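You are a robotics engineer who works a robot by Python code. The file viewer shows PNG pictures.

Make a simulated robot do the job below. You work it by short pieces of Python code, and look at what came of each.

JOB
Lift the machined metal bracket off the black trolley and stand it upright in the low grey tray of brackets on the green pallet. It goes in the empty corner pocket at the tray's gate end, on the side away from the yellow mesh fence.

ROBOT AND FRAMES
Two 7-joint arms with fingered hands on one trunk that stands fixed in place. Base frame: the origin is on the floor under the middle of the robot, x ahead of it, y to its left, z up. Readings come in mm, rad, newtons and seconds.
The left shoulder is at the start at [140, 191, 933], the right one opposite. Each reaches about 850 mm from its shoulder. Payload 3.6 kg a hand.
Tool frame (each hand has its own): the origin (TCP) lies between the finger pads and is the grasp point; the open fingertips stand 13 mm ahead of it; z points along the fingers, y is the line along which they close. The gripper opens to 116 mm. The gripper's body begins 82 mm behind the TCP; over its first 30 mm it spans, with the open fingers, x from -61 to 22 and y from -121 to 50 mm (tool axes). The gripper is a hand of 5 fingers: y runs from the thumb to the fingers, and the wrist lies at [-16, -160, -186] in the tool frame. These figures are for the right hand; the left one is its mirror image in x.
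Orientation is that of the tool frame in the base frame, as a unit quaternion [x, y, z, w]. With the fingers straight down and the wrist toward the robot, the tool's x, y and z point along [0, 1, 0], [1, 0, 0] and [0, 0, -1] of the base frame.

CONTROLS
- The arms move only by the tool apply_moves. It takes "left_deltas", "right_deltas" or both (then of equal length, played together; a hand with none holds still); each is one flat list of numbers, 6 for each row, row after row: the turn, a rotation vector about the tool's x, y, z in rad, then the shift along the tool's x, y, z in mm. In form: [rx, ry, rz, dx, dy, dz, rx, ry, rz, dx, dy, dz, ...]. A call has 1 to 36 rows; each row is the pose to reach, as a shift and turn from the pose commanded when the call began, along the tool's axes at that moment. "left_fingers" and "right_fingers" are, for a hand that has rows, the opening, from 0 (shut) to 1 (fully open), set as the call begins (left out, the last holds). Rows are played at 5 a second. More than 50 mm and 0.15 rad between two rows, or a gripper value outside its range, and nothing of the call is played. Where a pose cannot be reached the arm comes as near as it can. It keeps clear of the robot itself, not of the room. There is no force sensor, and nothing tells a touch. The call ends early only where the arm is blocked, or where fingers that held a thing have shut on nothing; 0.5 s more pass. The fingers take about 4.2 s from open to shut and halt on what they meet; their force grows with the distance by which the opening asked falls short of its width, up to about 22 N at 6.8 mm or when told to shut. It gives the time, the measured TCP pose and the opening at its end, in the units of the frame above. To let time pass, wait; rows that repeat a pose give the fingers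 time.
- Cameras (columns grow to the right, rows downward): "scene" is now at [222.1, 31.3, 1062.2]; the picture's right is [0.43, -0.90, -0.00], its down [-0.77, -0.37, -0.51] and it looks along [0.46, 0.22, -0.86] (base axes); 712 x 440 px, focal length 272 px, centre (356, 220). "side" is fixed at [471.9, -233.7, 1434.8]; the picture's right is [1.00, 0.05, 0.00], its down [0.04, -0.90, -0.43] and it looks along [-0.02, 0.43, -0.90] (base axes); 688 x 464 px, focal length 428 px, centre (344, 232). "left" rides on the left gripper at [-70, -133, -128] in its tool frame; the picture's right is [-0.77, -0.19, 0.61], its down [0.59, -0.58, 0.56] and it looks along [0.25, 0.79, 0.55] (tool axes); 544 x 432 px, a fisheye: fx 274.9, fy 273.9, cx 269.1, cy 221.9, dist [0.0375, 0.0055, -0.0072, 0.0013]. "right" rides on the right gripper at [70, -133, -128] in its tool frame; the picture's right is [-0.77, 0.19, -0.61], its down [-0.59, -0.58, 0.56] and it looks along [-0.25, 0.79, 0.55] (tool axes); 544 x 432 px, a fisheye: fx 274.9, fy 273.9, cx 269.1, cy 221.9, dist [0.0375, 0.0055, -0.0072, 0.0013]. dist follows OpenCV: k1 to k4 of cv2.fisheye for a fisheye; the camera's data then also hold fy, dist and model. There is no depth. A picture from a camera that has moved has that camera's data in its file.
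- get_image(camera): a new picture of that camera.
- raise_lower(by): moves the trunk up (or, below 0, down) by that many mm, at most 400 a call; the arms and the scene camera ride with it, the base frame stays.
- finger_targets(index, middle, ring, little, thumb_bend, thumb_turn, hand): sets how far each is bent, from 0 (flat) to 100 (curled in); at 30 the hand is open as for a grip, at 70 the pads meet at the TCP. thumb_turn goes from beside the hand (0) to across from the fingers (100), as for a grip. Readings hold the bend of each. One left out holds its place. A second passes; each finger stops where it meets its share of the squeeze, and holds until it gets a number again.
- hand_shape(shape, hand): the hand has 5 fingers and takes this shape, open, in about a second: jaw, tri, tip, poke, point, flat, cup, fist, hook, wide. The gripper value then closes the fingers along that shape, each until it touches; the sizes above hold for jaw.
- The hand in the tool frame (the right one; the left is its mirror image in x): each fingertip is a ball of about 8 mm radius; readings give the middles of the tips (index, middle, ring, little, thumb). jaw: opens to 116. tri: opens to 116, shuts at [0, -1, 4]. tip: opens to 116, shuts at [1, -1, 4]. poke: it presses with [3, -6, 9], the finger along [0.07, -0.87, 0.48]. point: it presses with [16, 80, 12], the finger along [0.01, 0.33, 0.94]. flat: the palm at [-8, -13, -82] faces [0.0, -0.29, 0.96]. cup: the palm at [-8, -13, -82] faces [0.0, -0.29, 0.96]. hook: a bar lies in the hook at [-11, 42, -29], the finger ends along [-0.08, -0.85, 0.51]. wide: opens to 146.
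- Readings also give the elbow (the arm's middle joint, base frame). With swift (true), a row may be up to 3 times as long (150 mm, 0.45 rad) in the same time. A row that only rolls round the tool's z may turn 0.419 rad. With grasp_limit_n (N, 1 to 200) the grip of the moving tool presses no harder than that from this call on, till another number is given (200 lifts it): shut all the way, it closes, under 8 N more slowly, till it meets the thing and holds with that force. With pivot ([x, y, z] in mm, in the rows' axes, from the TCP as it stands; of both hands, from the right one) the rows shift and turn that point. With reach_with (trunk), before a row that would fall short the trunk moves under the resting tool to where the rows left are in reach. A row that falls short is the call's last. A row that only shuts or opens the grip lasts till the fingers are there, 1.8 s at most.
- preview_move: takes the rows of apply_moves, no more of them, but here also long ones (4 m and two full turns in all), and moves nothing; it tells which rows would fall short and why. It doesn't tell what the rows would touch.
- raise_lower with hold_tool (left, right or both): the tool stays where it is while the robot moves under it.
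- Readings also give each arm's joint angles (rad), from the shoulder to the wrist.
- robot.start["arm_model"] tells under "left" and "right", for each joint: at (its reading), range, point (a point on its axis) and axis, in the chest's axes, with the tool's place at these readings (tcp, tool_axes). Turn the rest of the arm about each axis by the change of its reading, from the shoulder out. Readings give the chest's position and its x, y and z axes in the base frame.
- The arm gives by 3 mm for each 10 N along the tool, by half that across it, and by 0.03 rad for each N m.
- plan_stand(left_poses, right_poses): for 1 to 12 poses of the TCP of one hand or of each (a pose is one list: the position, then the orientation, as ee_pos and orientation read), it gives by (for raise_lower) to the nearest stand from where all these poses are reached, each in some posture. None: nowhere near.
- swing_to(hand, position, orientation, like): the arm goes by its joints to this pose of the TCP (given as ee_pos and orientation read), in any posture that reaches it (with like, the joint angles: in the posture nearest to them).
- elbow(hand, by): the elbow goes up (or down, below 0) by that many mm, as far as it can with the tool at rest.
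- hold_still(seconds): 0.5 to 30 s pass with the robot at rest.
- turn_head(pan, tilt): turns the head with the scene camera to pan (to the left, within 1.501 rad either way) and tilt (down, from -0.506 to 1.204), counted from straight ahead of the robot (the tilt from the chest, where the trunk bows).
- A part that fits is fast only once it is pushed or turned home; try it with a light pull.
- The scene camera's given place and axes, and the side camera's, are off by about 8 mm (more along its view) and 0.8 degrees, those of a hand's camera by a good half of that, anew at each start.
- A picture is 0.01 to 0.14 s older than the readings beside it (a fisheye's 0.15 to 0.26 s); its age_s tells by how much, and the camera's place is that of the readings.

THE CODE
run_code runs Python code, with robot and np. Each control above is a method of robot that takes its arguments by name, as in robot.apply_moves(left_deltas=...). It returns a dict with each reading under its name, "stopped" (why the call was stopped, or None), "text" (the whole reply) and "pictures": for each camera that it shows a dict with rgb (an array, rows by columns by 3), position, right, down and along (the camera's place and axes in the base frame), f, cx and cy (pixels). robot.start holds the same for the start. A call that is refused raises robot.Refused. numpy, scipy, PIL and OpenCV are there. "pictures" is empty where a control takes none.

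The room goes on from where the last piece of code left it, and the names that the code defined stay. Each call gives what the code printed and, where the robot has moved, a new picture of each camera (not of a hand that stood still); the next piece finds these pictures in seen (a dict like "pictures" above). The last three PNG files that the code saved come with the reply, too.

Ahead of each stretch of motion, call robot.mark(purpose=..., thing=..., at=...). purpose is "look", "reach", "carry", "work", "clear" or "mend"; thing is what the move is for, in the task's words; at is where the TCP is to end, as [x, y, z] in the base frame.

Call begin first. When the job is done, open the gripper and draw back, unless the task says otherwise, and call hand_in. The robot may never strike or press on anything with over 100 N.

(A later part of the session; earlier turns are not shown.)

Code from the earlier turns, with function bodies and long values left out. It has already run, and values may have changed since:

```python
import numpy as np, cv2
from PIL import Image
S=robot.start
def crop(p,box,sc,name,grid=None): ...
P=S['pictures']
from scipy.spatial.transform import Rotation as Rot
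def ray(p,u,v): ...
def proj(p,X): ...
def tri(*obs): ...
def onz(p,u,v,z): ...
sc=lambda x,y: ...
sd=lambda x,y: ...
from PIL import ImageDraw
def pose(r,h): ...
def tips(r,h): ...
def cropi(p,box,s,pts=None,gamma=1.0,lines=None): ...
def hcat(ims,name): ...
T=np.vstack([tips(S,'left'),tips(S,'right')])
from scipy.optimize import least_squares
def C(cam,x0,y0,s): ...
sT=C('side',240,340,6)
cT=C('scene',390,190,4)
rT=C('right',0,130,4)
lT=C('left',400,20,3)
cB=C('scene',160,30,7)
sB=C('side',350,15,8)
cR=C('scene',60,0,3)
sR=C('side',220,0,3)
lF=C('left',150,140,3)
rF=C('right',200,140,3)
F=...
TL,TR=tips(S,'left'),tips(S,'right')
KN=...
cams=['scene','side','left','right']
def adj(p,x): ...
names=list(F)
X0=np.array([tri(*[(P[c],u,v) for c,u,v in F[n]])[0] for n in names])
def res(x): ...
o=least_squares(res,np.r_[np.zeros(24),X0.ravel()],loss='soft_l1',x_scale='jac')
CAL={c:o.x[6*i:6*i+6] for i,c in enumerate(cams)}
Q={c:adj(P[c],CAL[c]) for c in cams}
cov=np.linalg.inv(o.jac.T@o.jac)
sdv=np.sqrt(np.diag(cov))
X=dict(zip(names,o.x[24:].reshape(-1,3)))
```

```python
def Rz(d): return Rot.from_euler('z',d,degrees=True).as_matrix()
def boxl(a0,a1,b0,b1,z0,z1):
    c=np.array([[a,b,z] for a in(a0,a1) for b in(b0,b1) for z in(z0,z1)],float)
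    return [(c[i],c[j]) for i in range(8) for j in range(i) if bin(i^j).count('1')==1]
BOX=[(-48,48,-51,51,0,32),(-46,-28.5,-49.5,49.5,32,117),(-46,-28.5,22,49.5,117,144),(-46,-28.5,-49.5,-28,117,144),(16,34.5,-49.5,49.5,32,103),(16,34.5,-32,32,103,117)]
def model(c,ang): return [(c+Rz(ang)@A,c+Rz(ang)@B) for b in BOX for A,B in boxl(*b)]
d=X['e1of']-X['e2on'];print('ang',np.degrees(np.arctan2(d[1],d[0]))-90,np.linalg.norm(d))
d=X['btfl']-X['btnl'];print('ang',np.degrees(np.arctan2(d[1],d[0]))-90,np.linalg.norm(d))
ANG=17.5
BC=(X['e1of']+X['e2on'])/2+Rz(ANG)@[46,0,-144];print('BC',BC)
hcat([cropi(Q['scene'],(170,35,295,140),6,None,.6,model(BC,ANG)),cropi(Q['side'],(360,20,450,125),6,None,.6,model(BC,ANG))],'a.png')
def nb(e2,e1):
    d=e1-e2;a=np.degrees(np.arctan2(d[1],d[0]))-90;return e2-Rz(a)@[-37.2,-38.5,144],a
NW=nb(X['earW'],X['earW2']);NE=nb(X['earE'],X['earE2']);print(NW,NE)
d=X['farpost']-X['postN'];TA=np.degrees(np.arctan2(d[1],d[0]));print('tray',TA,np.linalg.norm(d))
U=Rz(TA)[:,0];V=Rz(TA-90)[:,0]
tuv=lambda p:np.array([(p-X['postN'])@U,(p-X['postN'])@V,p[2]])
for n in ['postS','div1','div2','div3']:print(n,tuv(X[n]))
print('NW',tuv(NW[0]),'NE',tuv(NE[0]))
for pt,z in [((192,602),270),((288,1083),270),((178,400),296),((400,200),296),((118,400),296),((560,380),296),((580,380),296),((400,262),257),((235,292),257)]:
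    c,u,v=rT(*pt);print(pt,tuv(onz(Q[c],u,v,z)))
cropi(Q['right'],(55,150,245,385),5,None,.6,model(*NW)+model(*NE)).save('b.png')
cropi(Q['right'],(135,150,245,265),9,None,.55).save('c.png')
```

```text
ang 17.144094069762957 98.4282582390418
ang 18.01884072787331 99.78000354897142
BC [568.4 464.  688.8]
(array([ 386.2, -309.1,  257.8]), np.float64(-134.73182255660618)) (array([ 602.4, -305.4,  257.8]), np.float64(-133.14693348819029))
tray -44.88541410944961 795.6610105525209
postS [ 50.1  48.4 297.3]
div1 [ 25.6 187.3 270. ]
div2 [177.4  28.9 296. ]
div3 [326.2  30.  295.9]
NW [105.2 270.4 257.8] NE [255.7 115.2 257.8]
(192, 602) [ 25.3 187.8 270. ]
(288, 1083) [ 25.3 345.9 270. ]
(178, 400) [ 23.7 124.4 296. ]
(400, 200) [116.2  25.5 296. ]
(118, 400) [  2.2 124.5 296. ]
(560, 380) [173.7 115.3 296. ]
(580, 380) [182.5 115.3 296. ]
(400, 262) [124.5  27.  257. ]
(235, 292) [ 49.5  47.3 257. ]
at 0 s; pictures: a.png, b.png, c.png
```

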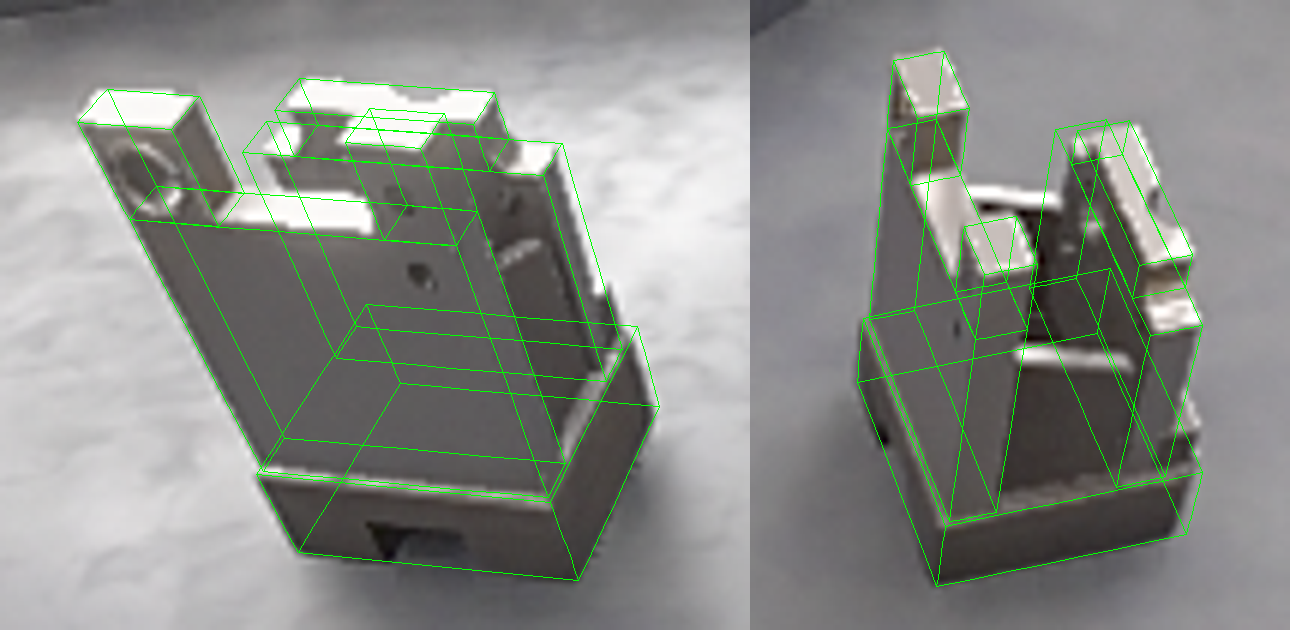

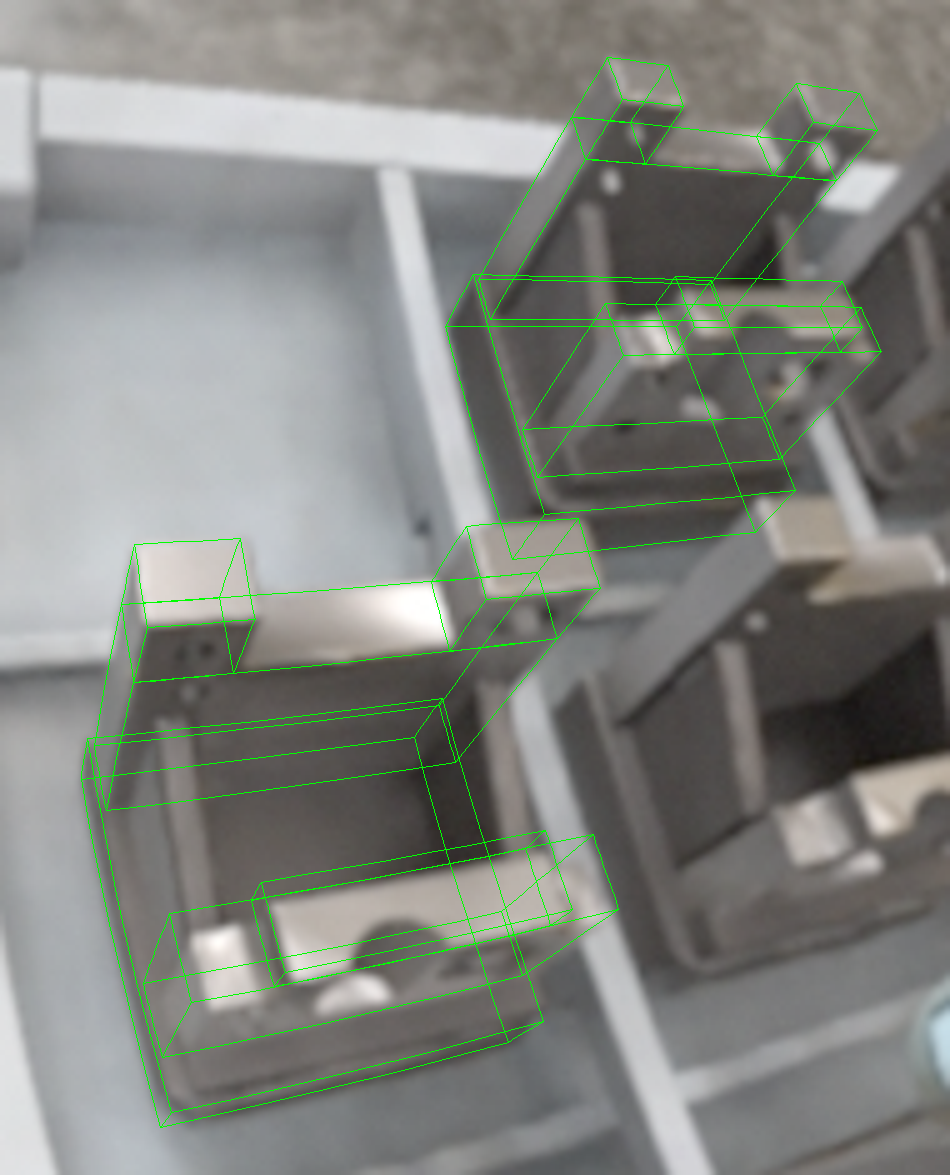

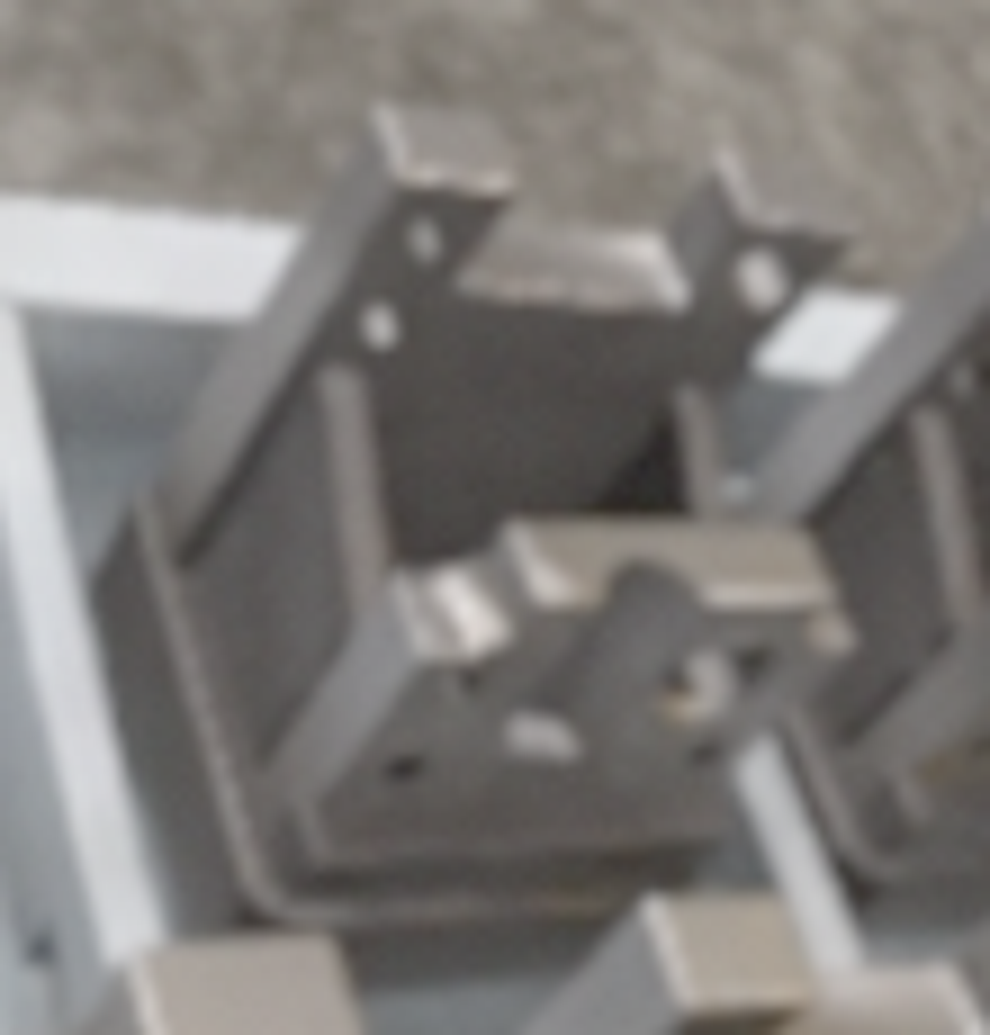

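```python
def rect(p,c,ang,a=34.5,s=4):
    bs=np.arange(-60,60,1/s);zs=np.arange(150,0,-1/s);B,Z=np.meshgrid(bs,zs)
    W=c+np.stack([np.full(B.size,a),B.ravel(),Z.ravel()],1)@Rz(ang).T
    uv=(proj(p,W)-.5).astype(np.float32).reshape(*B.shape,2)
    im=cv2.remap(p['rgb'],uv[...,0],uv[...,1],cv2.INTER_CUBIC)
    im=Image.fromarray(np.clip(255*(im/140.)**.8,0,255).astype(np.uint8));d=ImageDraw.Draw(im)
    for z in range(0,150,10): d.text((0,(150-z)*s-5),str(z)+'-',fill='red')
    for b in range(-50,60,10): d.text(((b+60)*s,0),'|'+str(b),fill='red')
    return im
hcat([rect(Q['right'],*NE),rect(Q['right'],*NW),rect(Q['scene'],BC,ANG,-46)],'a.png')
PC=X['postN']+104*U+112*V;PC[2]=257.7;print('PC',PC)
def Rdown(yaw):
    y=Rz(yaw)[:,0];z=np.array([0,0,-1.]);return np.stack([np.cross(y,z),y,z],1)
def P7(t,R): return [float(v) for v in list(t)+list(Rot.from_matrix(R).as_quat())]
G=np.array([-5.7,0,88.])
gp=P7(BC+Rz(ANG)@G,Rdown(ANG))
print(robot.plan_stand(left_poses=[gp])['text'])
for a in(-45,-135):
    pp=P7(PC+Rz(a)@G,Rdown(a));print(a,robot.plan_stand(left_poses=[pp])['text']); print(robot.plan_stand(left_poses=[gp,pp])['text'])
AM=S['arm_model']
def fk(h,q,r):
    m=AM[h];R=np.eye(3);t=np.zeros(3);pts=[]
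    for i in range(7):
        p=np.array(m['point'][i]);pts.append(R@p+t)
        Ri=Rot.from_rotvec(np.array(m['axis'][i])*(q[i]-m['at'][i])).as_matrix()
        t=t+R@(p-Ri@p);R=R@Ri
    Cc=np.array(r['chest axes']).T;c=np.array(r['chest position'])
    return c+Cc@(R@np.array(m['tcp'])+t),Cc@R@np.array(m['tool_axes']).T,c+np.array(pts)@Cc.T
print(fk('left',S['left_joint angles'],S))
```

```text
PC [ 497.1 -196.1  257.7]
by: 0.0
-45 by: -100.0
by: -100.0
-135 by: None
by: None
(array([592. ,  21.3, 522. ]), array([[-0.,  1., -0.],
       [ 1.,  0.,  0.],
       [ 0., -0., -1.]]), array([[126.4, 124.2, 933.6],
       [139.3, 191. , 932.9],
       [167.5, 217.2, 847.6],
       [253.7, 257.5, 648.9],
       [320.8, 187.9, 650.8],
       [432.1,  37.4, 708.4],
       [472.9,  37.4, 671.6]]))
at 0 s; pictures: scene, side, a.png
```

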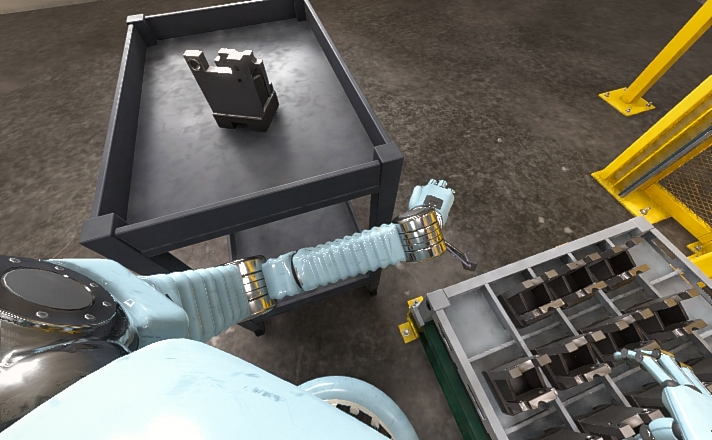

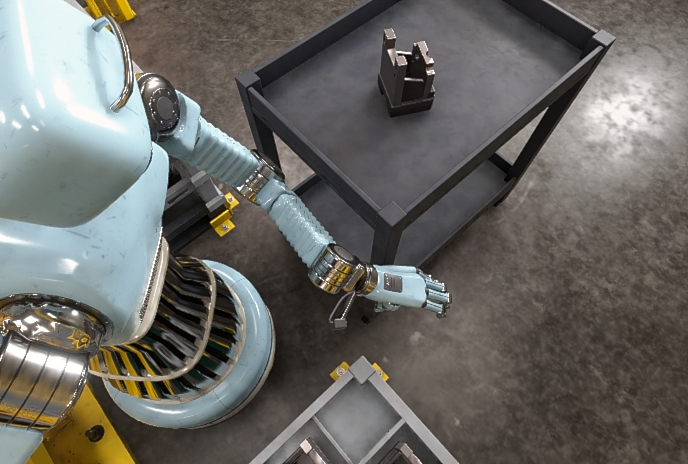

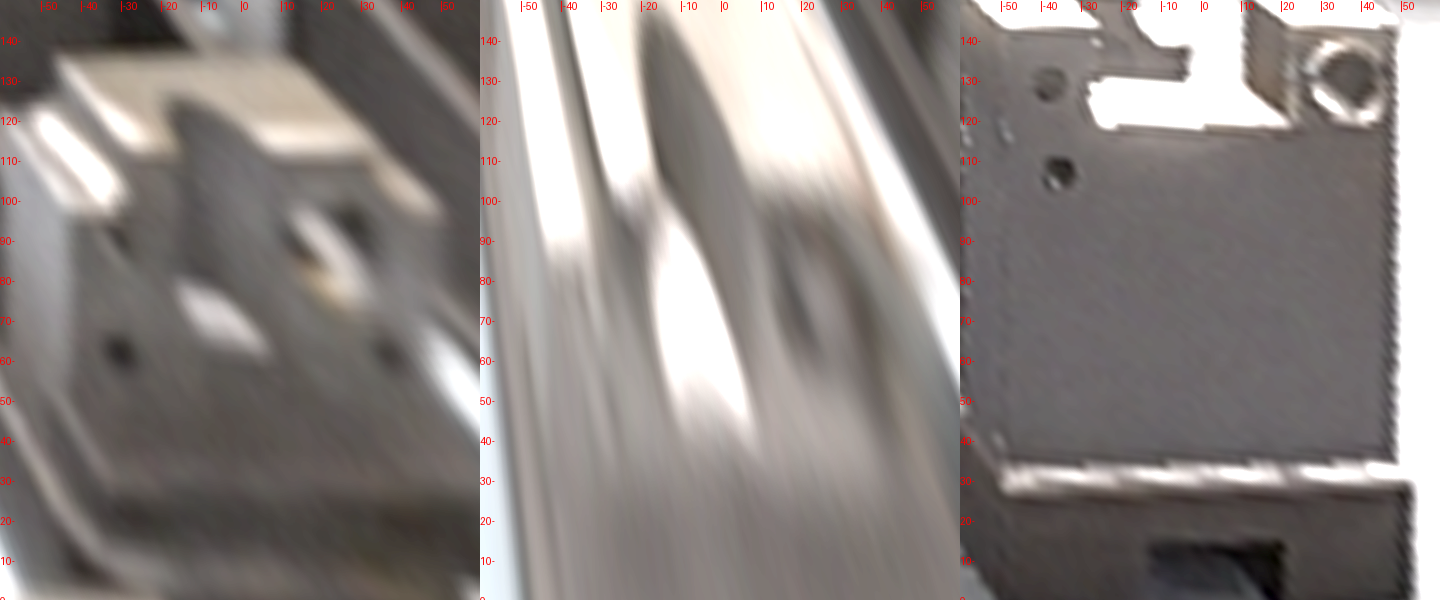

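```python
def rows(t0,R0,poses):
    o=[]
    for t,R in poses: o+=list(Rot.from_matrix(R0.T@R).as_rotvec())+list(R0.T@(np.array(t)-t0))
    return [float(v) for v in o]
t0,R0=pose(S,'left')
G=np.array([-5.7,-2,86.])
pt=PC+Rz(-45)@G;gt=BC+Rz(ANG)@G;print(pt,gt)
r=robot.preview_move(left_deltas=rows(t0,R0,[(pt+[0,0,dz],Rdown(-45)) for dz in(200,160,120,80,60,40,20,0,-10)]));print(r['text'])
r=robot.preview_move(left_deltas=rows(t0,R0,[(t0+[0,0,380],Rdown(0)),(gt+[0,0,120],Rdown(ANG)),(gt,Rdown(ANG))]));print(r['text'],r.keys())
def ik(h,t,R,r,q0,elb=None,w=3):
    lo,hi=np.array(AM[h]['range']).T
    def f(q):
        a,b,pts=fk(h,q,r)
        return np.r_[a-t,300*Rot.from_matrix(R.T@b).as_rotvec(),w*(q-q0)]
    o=least_squares(f,np.clip(q0,lo+1e-3,hi-1e-3),bounds=(lo,hi));return o.x,np.linalg.norm(o.fun[:6]),fk(h,o.x,r)[2]
q=np.array(S['left_joint angles'])
for dz in(200,100,50,0):
    q,e,pts=ik('left',pt+[0,0,dz],Rdown(-45),S,q);print(q.round(2).tolist(),e,pts[3],pts[5])
```

```text
[ 491.7 -193.4  343.7] [563.6 460.4 774.8]
every row is in reach
left fingertips at the last pose, as now bent (base frame): [[533.0, -246.0, 329.0], [546.0, -232.0, 329.0], [559.0, -220.0, 334.0], [570.0, -208.0, 354.0], [445.0, -145.0, 330.0]]
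every row is in reach
left fingertips at the last pose, as now bent (base frame): [[630.0, 472.0, 770.0], [624.0, 490.0, 770.0], [619.0, 507.0, 775.0], [614.0, 523.0, 795.0], [500.0, 441.0, 771.0]] dict_keys(['stopped', 'text', 'every row is in reach', 'left fingertips at the last pose, as now bent (base frame)', 'pictures'])
[0.87, 0.22, -0.96, 1.83, 0.11, -1.15, 0.55] 0.030101984848626008 [302.6 199.4 664.8] [390.  -68.8 730. ]
[0.78, 0.19, -1.01, 1.55, 0.0, -0.84, 0.57] 0.026828244896583003 [274.9 196.1 650.2] [390.  -68.8 630. ]
[0.75, 0.15, -1.02, 1.36, -0.06, -0.68, 0.6] 0.018454229812376745 [264.8 183.8 645.7] [390.  -68.8 580. ]
[0.74, 0.07, -1.01, 1.11, -0.14, -0.49, 0.63] 0.028894302015952205 [256.8 161.7 643.8] [390.  -68.8 530. ]
at 0 s; pictures: scene, side
```

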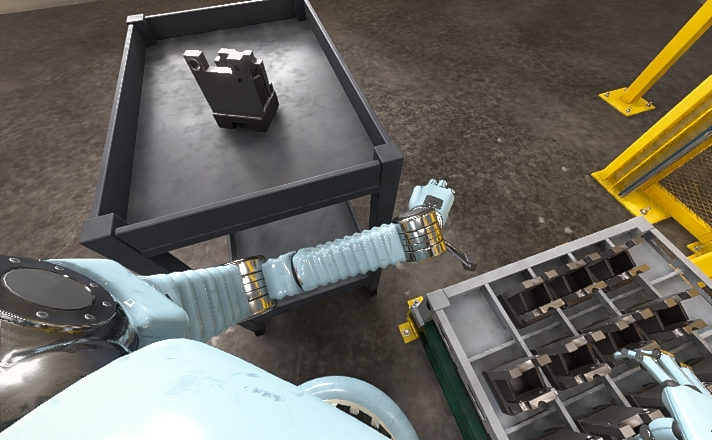

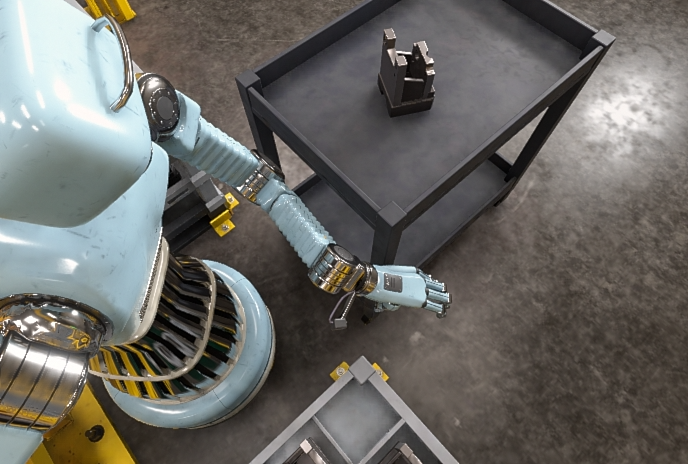

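```python
robot.mark(purpose="reach",thing="machined metal bracket",at=[592,21.5,802.5])
r=robot.raise_lower(by=280);print(r['text']);R1=r
```

```text
time: 4.0
left_ee_pos: [592.9, 21.2, 800.9]
left_orientation: [0.707, 0.707, -0.001, -0.001]
left_gripper_width: 115.8
left_shape: jaw
left_bend: [30.0, 30.0, 30.0, 30.0, 30.0, 98.0]
left_fingertips: [[-8.2, 65.9, 5.0], [10.2, 65.7, 3.9], [27.9, 66.2, -0.4], [43.7, 65.5, -20.2], [0.1, -67.1, 3.5]]
left_joint angles: [0.45, 0.024, -0.374, 1.529, -0.25, -1.121, 0.564]
left_elbow: [184.0, 175.3, 938.7]
right_ee_pos: [393.1, -374.5, 808.6]
right_orientation: [0.707, 0.708, 0.001, 0.0]
right_gripper_width: 115.8
right_shape: jaw
right_bend: [30.0, 30.0, 30.0, 30.0, 30.0, 98.0]
right_fingertips: [[9.3, 65.8, 4.6], [-10.7, 66.4, 3.7], [-28.1, 66.1, 0.3], [-44.5, 65.6, -20.1], [-0.2, -67.0, 4.2]]
right_joint angles: [-0.384, 0.864, 0.073, 2.054, 0.592, -0.693, 0.325]
right_elbow: [-51.1, -428.1, 1035.0]
trunk travel left (down, up): [-414.0, 349.0]
chest position: [21.3, 0.5, 1221.6]
chest axes: [[0.9975, 0.0, -0.0707], [0.0, 1.0, 0.0003], [0.0707, -0.0003, 0.9975]]
head pan, tilt: [0.449, 1.031]
at 4 s; pictures: scene, right, left, side
```

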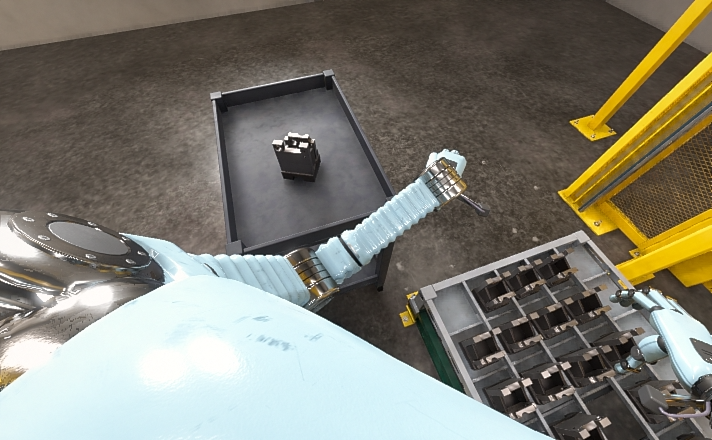

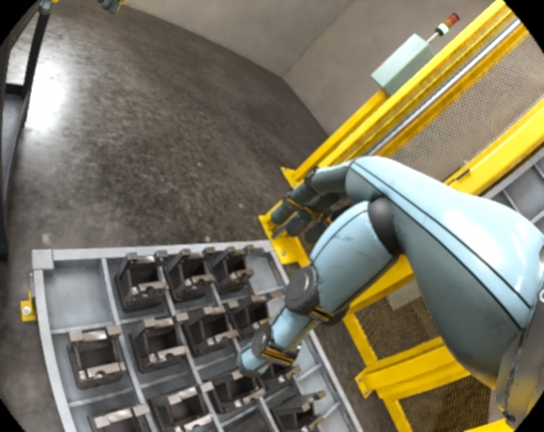

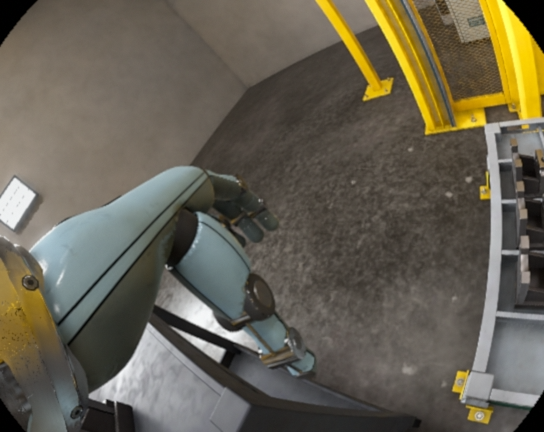

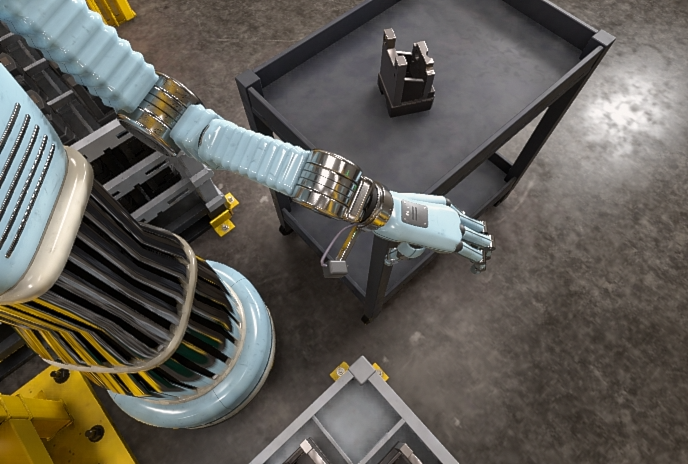

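```python
def cal(s): return {c:adj(s[c],CAL[c]) for c in s}
Q1=cal(seen)
cropi(Q1['side'],(50,70,260,260),5,None,.6).save('a.png')
pts=np.array([X[n] for n in names[:24]]+[X[n] for n in names[-8:]])
cropi(Q1['scene'],(190,60,660,440),3,pts,.7,model(BC,ANG)).save('b.png')
from scipy.spatial.transform import Slerp
from math import comb
def bez(cp,n,ease=True):
    cp=np.array(cp,float);k=len(cp)-1;s=np.linspace(0,1,600)
    c=sum(comb(k,i)*(s**i*(1-s)**(k-i))[:,None]*cp[i] for i in range(k+1))
    L=np.r_[0,np.cumsum(np.linalg.norm(np.diff(c,axis=0),axis=1))];L/=L[-1]
    u=np.arange(1,n+1)/n
    if ease:u=u*u*(3-2*u)
    return np.stack([np.interp(u,L,c[:,j]) for j in range(3)],1),u
t0,R0=pose(R1,'left')
pre=gt+[0,0,100]
path,u=bez([t0,[590,130,900],[568,420,925],pre],16)
sl=Slerp([0,1],Rot.from_matrix([R0,Rdown(ANG)]))
poses=[(p,sl(a).as_matrix()) for p,a in zip(path,u)]
print(path,np.linalg.norm(np.diff(path,axis=0),axis=1).max())
print(robot.preview_move(left_deltas=rows(t0,R0,poses+[(gt,Rdown(ANG))]))['text'])
q=np.array(R1['left_joint angles'])
for p,R in poses[3::4]+[(gt,Rdown(ANG))]:
    q,e,pp=ik('left',p,R,R1,q);print(q.round(2).tolist(),round(e,1),pp[3],pp[5])
```

```text
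[[592.8  25.1 804.4]
 [592.4  36.7 813.6]
 [591.6  55.7 826.5]
 [590.4  81.8 840.9]
 [588.6 114.  855.2]
 [586.5 151.1 868.4]
 [583.9 191.6 879.7]
 [581.1 234.  888.7]
 [578.1 276.9 895.2]
 [575.  318.8 899. ]
 [572.1 358.  900. ]
 [569.4 393.2 898.1]
 [567.  422.5 893.4]
 [565.1 444.3 886.3]
 [563.9 456.8 878.6]
 [563.6 460.4 874.8]] 43.492999518235465
every row is in reach
left fingertips at the last pose, as now bent (base frame): [[629.0, 473.0, 772.0], [623.0, 491.0, 772.0], [618.0, 508.0, 777.0], [613.0, 523.0, 797.0], [499.0, 441.0, 772.0]]
[0.43, 0.11, -0.29, 1.7, -0.16, -1.24, 0.5] 0.0 [181.4 208.  937.7] [ 430.2   90.4 1027.6]
[0.37, 0.34, -0.05, 1.88, 0.09, -1.35, 0.38] 0.0 [168.3 286.7 947.2] [ 420.7  225.7 1075.2]
[0.3, 0.54, 0.22, 1.77, 0.34, -1.25, 0.24] 0.0 [145.  353.5 970.1] [ 410.6  368.1 1084.5]
[0.27, 0.6, 0.29, 1.61, 0.42, -1.12, 0.16] 0.0 [134.6 370.9 978.2] [ 406.   427.8 1061.1]
[0.24, 0.51, 0.24, 1.37, 0.38, -0.83, 0.09] 0.0 [127.9 347.4 960.4] [406.  427.8 961.2]
at 4 s; pictures: scene, side, a.png, b.png
```

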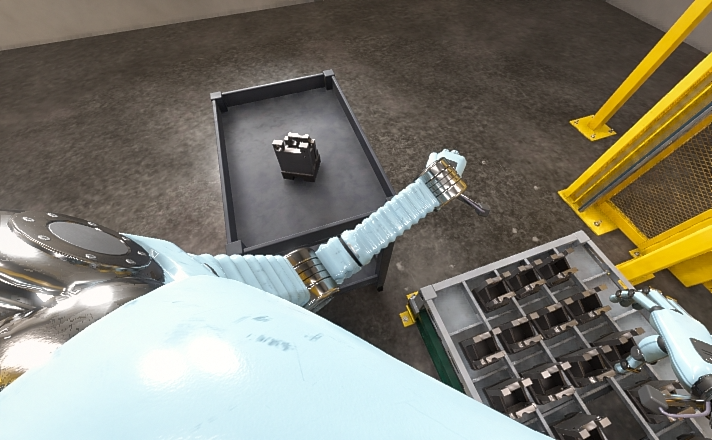

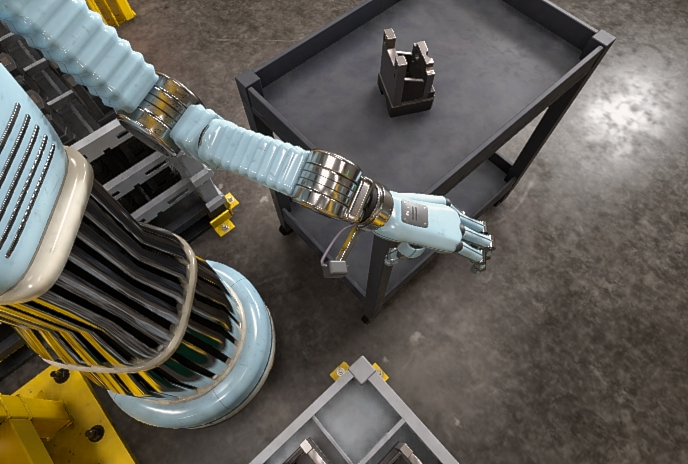

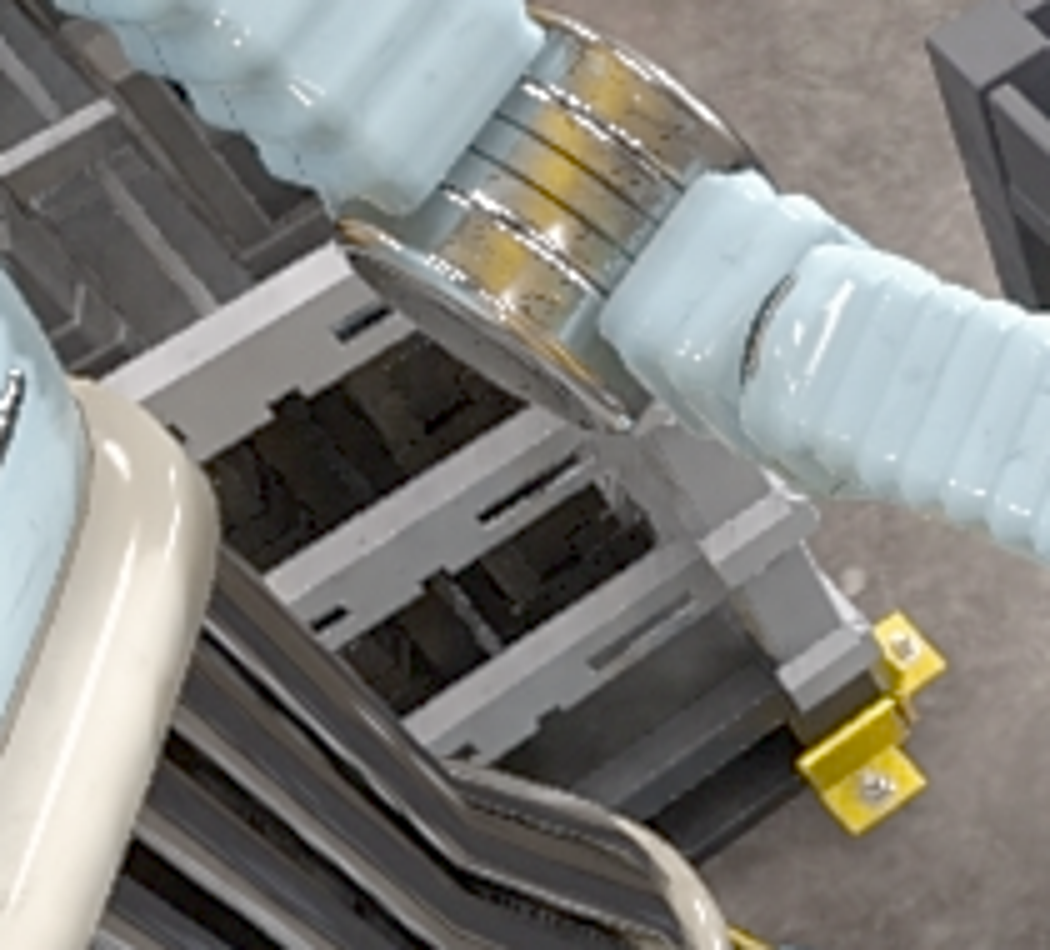

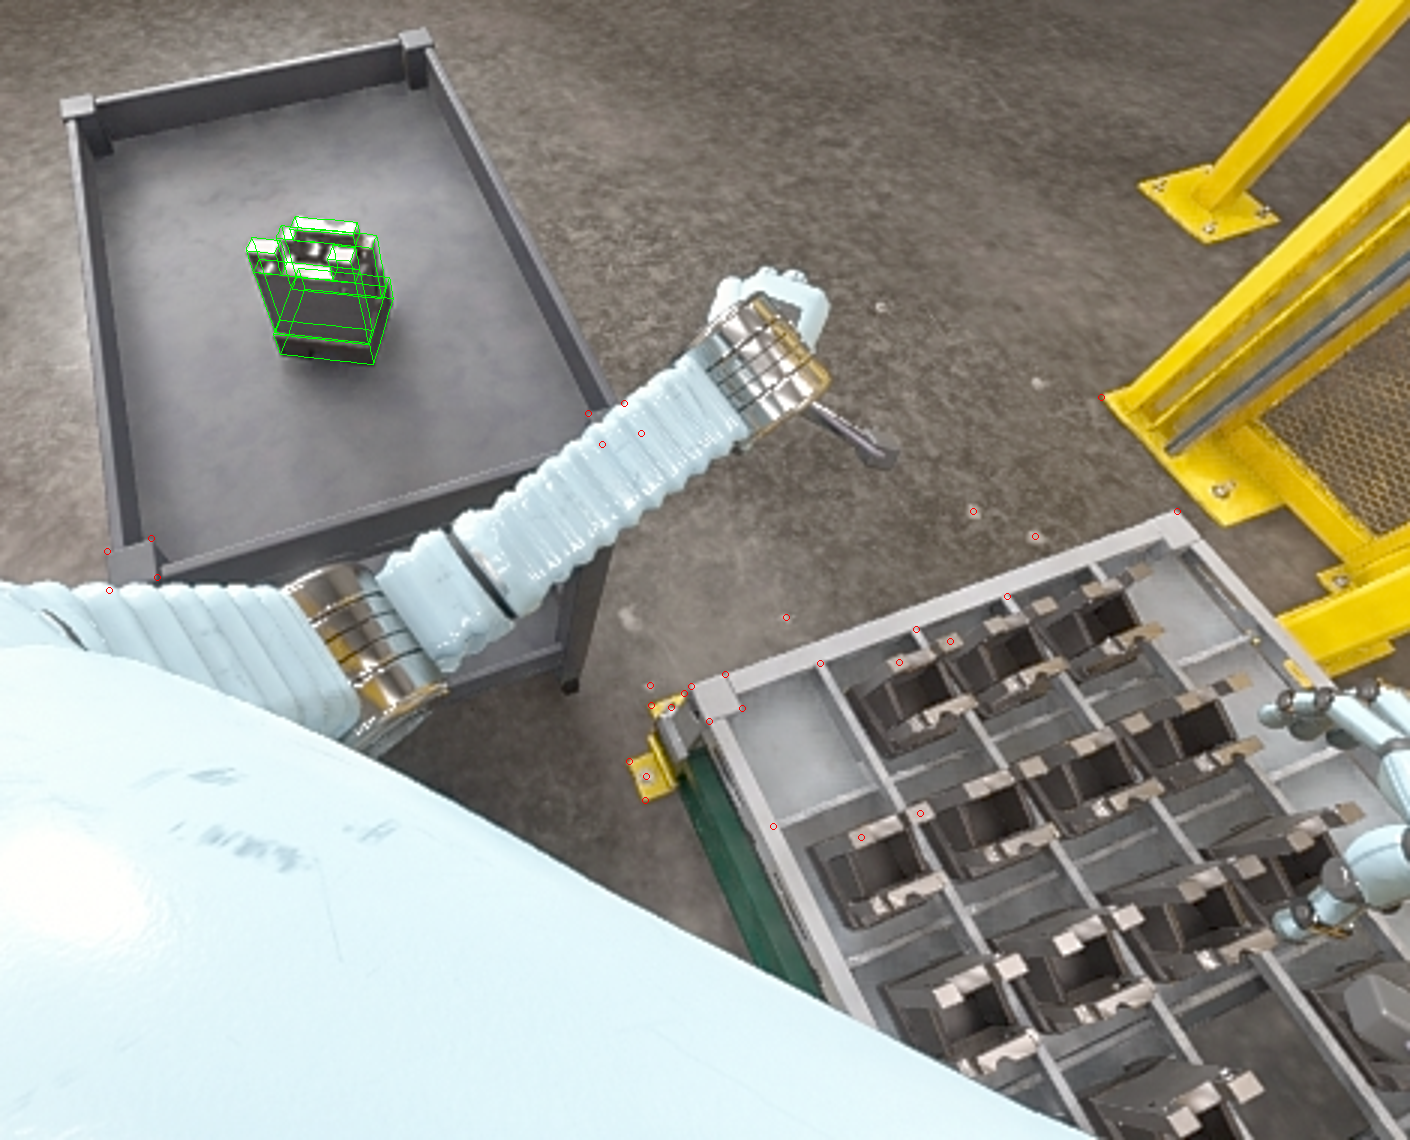

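```python
robot.mark(purpose="reach",thing="machined metal bracket",at=[float(v) for v in pre])
r=robot.apply_moves(left_deltas=rows(t0,R0,poses),left_fingers=1.0);print(r['text']);R2=r
Q2=cal({c:robot.get_image(camera=c)['pictures'][c] for c in('left','side')})
cropi(Q2['left'],(180,150,460,432),4,tips(r,'left'),.7,model(BC,ANG)).save('a.png')
cropi(Q2['side'],(300,0,500,150),6,tips(r,'left'),.7,model(BC,ANG)).save('b.png')
```

```text
time: 7.5
left_ee_pos: [562.4, 462.5, 875.9]
left_orientation: [0.594, 0.805, -0.001, 0.001]
left_gripper_width: 115.8
left_shape: jaw
left_bend: [30.0, 30.0, 30.0, 30.0, 30.0, 98.0]
left_fingertips: [[-8.2, 65.9, 5.0], [10.2, 65.7, 3.9], [27.9, 66.2, -0.4], [43.7, 65.5, -20.2], [0.1, -67.1, 3.5]]
left_joint angles: [0.236, 0.756, 0.15, 1.607, 0.503, -1.051, 0.314]
left_elbow: [121.9, 403.2, 1004.1]
right_ee_pos: [392.9, -375.2, 809.8]
right_orientation: [0.707, 0.708, 0.0, 0.001]
right_gripper_width: 115.8
right_shape: jaw
right_bend: [30.0, 30.0, 30.0, 30.0, 30.0, 98.0]
right_fingertips: [[9.3, 65.8, 4.6], [-10.7, 66.4, 3.7], [-28.1, 66.1, 0.3], [-44.5, 65.6, -20.1], [-0.2, -67.0, 4.2]]
right_joint angles: [-0.386, 0.866, 0.073, 2.056, 0.592, -0.693, 0.325]
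right_elbow: [-48.6, -426.1, 1034.2]
left joints allow a turn about the tool's z of: [1.047, -1.571]
trunk travel left (down, up): [-414.0, 349.0]
chest position: [21.3, 0.9, 1221.5]
chest axes: [[0.9975, 0.0, -0.0707], [0.0, 1.0, -0.0001], [0.0707, 0.0001, 0.9975]]
head pan, tilt: [0.449, 1.031]
at 8 s; pictures: scene, left, side, a.png, b.png
```

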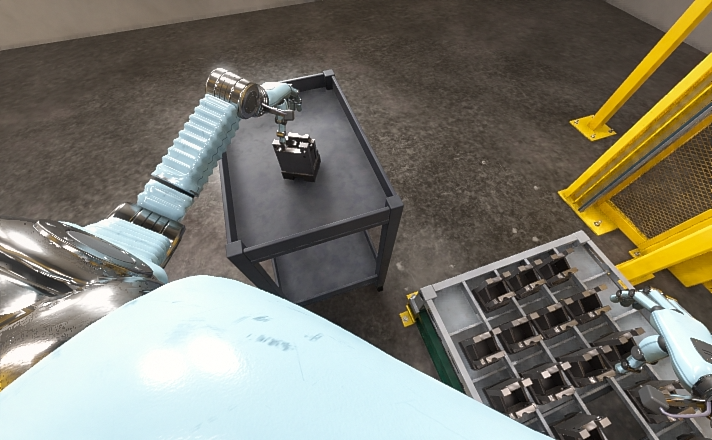

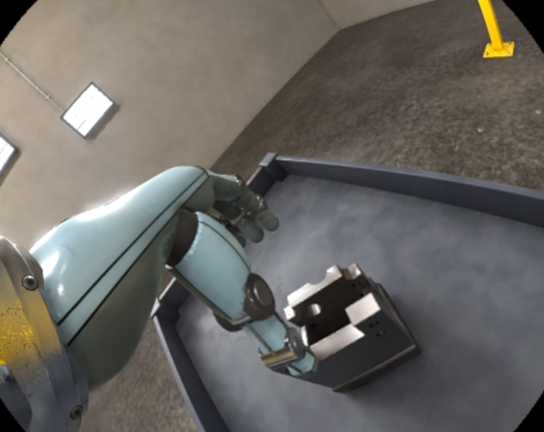

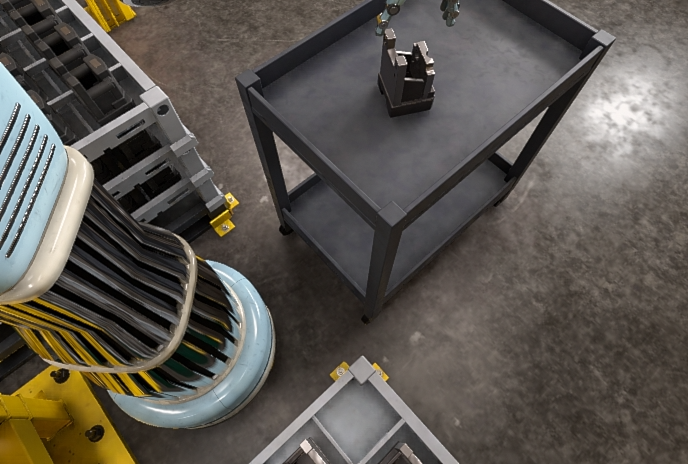

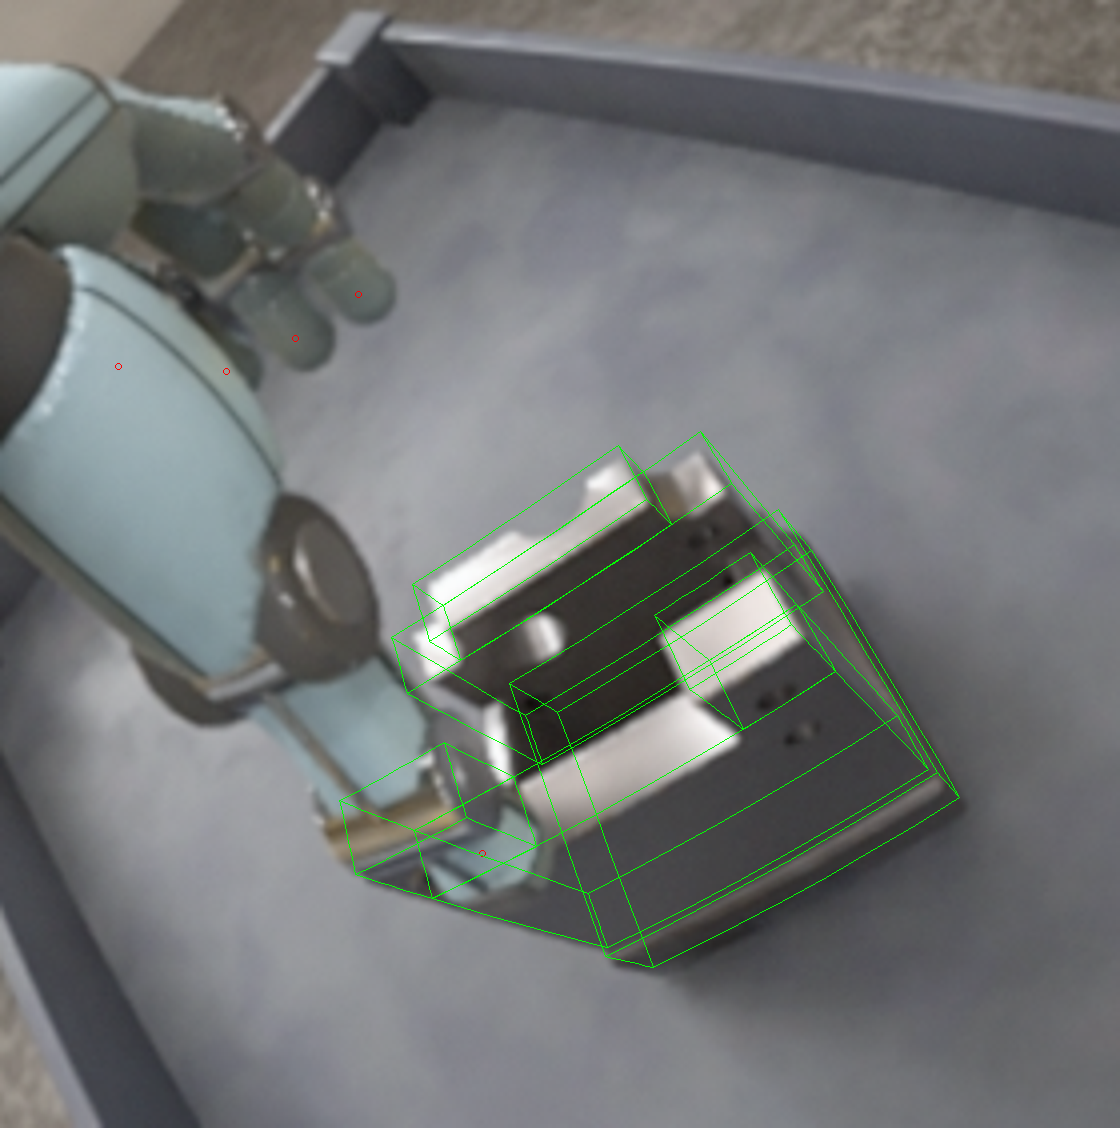

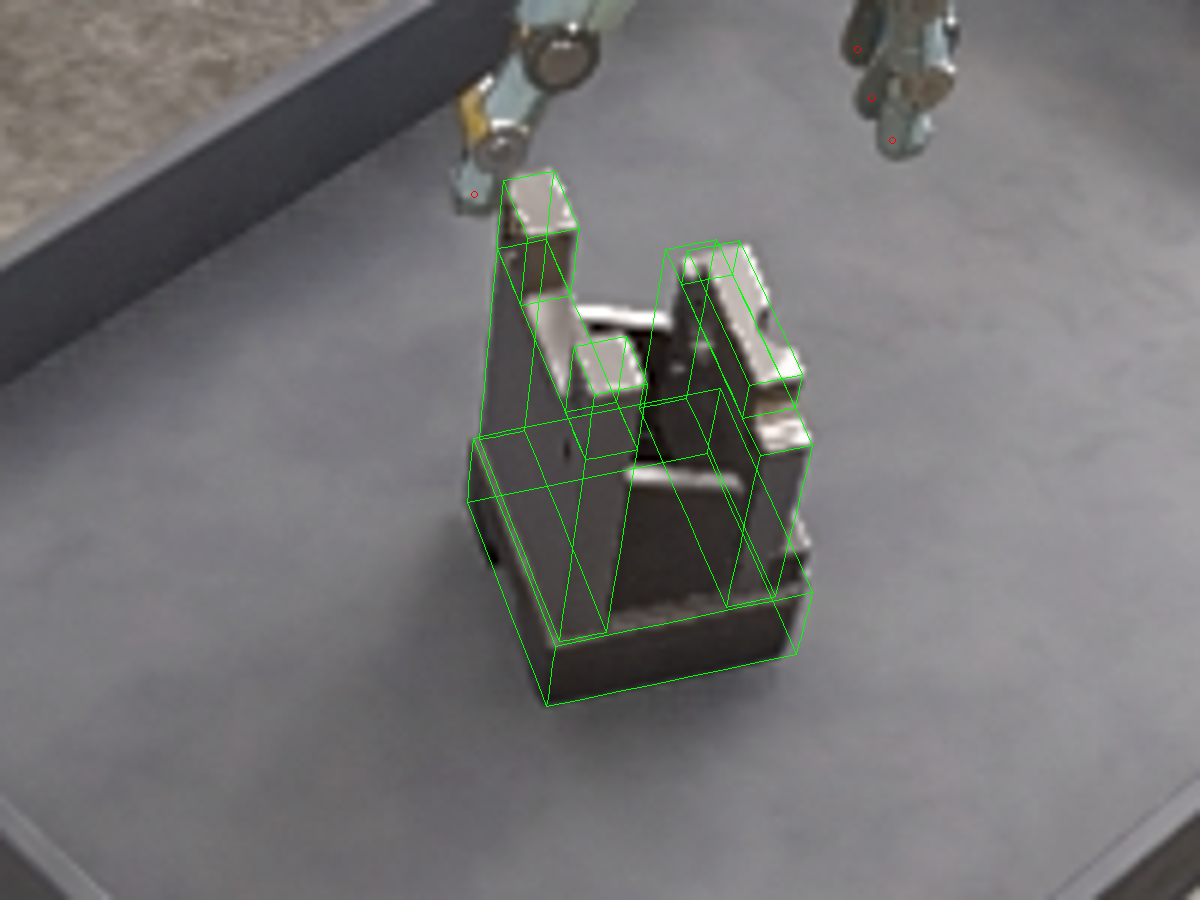

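```python
t2,Rm2=pose(R2,'left')
Q2['scene']=adj(seen['scene'],CAL['scene'])
tl=lambda p:Rm2.T@(p-t2)
L=lambda x,y:(Q2['left'],180+x/4,150+y/4);Sd=lambda x,y:(Q2['side'],300+x/6,y/6)
for n,a,b in[('thumb big',(325,580),(562,58)),('thumb small',(452,768),(505,147)),('index dip',(325,205),(930,84))]:
    p,e=tri(L(*a),Sd(*b));print(n,tl(p),e)
# ray hits on planes x=const
def onx(o,x):
    a,d=ray(*o);a=tl(a);d=Rm2.T@d;return a+d*(x-a[0])/d[0]
for n,a in[('big',(562,58)),('small',(505,147)),('big inner',(600,48)),('small inner',(528,147)),('shank inner',(545,105)),('tip',(472,192)),('meta inner',(635,0))]:
    print(n,onx(Sd(*a),-12),onx(Sd(*a),0))
hcat([cropi(Q2['scene'],(250,70,330,190),8,tips(R2,'left'),.7),cropi(Q2['side'],(360,0,480,70),8,tips(R2,'left'),.7)],'a.png')
cropi(Q2['scene'],(595,270,712,390),8,tips(R2,'right'),.8).save('b.png')
cropi(Q2['left'],(150,160,370,400),5,tips(R2,'left'),.7).save('c.png')
```

```text
thumb big [-15.7 -50.2 -49.2] [1.9, 1.9]
thumb small [-10.2 -63.3 -19.1] [1.4, 1.4]
index dip [-16.5  69.  -18.6] [1.5, 1.5]
big [-12.  -48.  -48.2] [  0.  -43.4 -38.5]
small [-12.  -62.9 -21.7] [  0.  -58.5 -11.5]
big inner [-12.  -36.7 -49.2] [  0.  -31.8 -39.6]
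small inner [-12.  -55.7 -20.2] [  0.  -51.2 -10. ]
shank inner [-12.  -51.7 -33.6] [  0.  -47.1 -23.6]
tip [-12.  -72.1  -8. ] [  0.  -67.9   2.5]
meta inner [-12.  -27.9 -62.6] [  0.  -22.9 -53.2]
at 8 s; pictures: a.png, b.png, c.png
```

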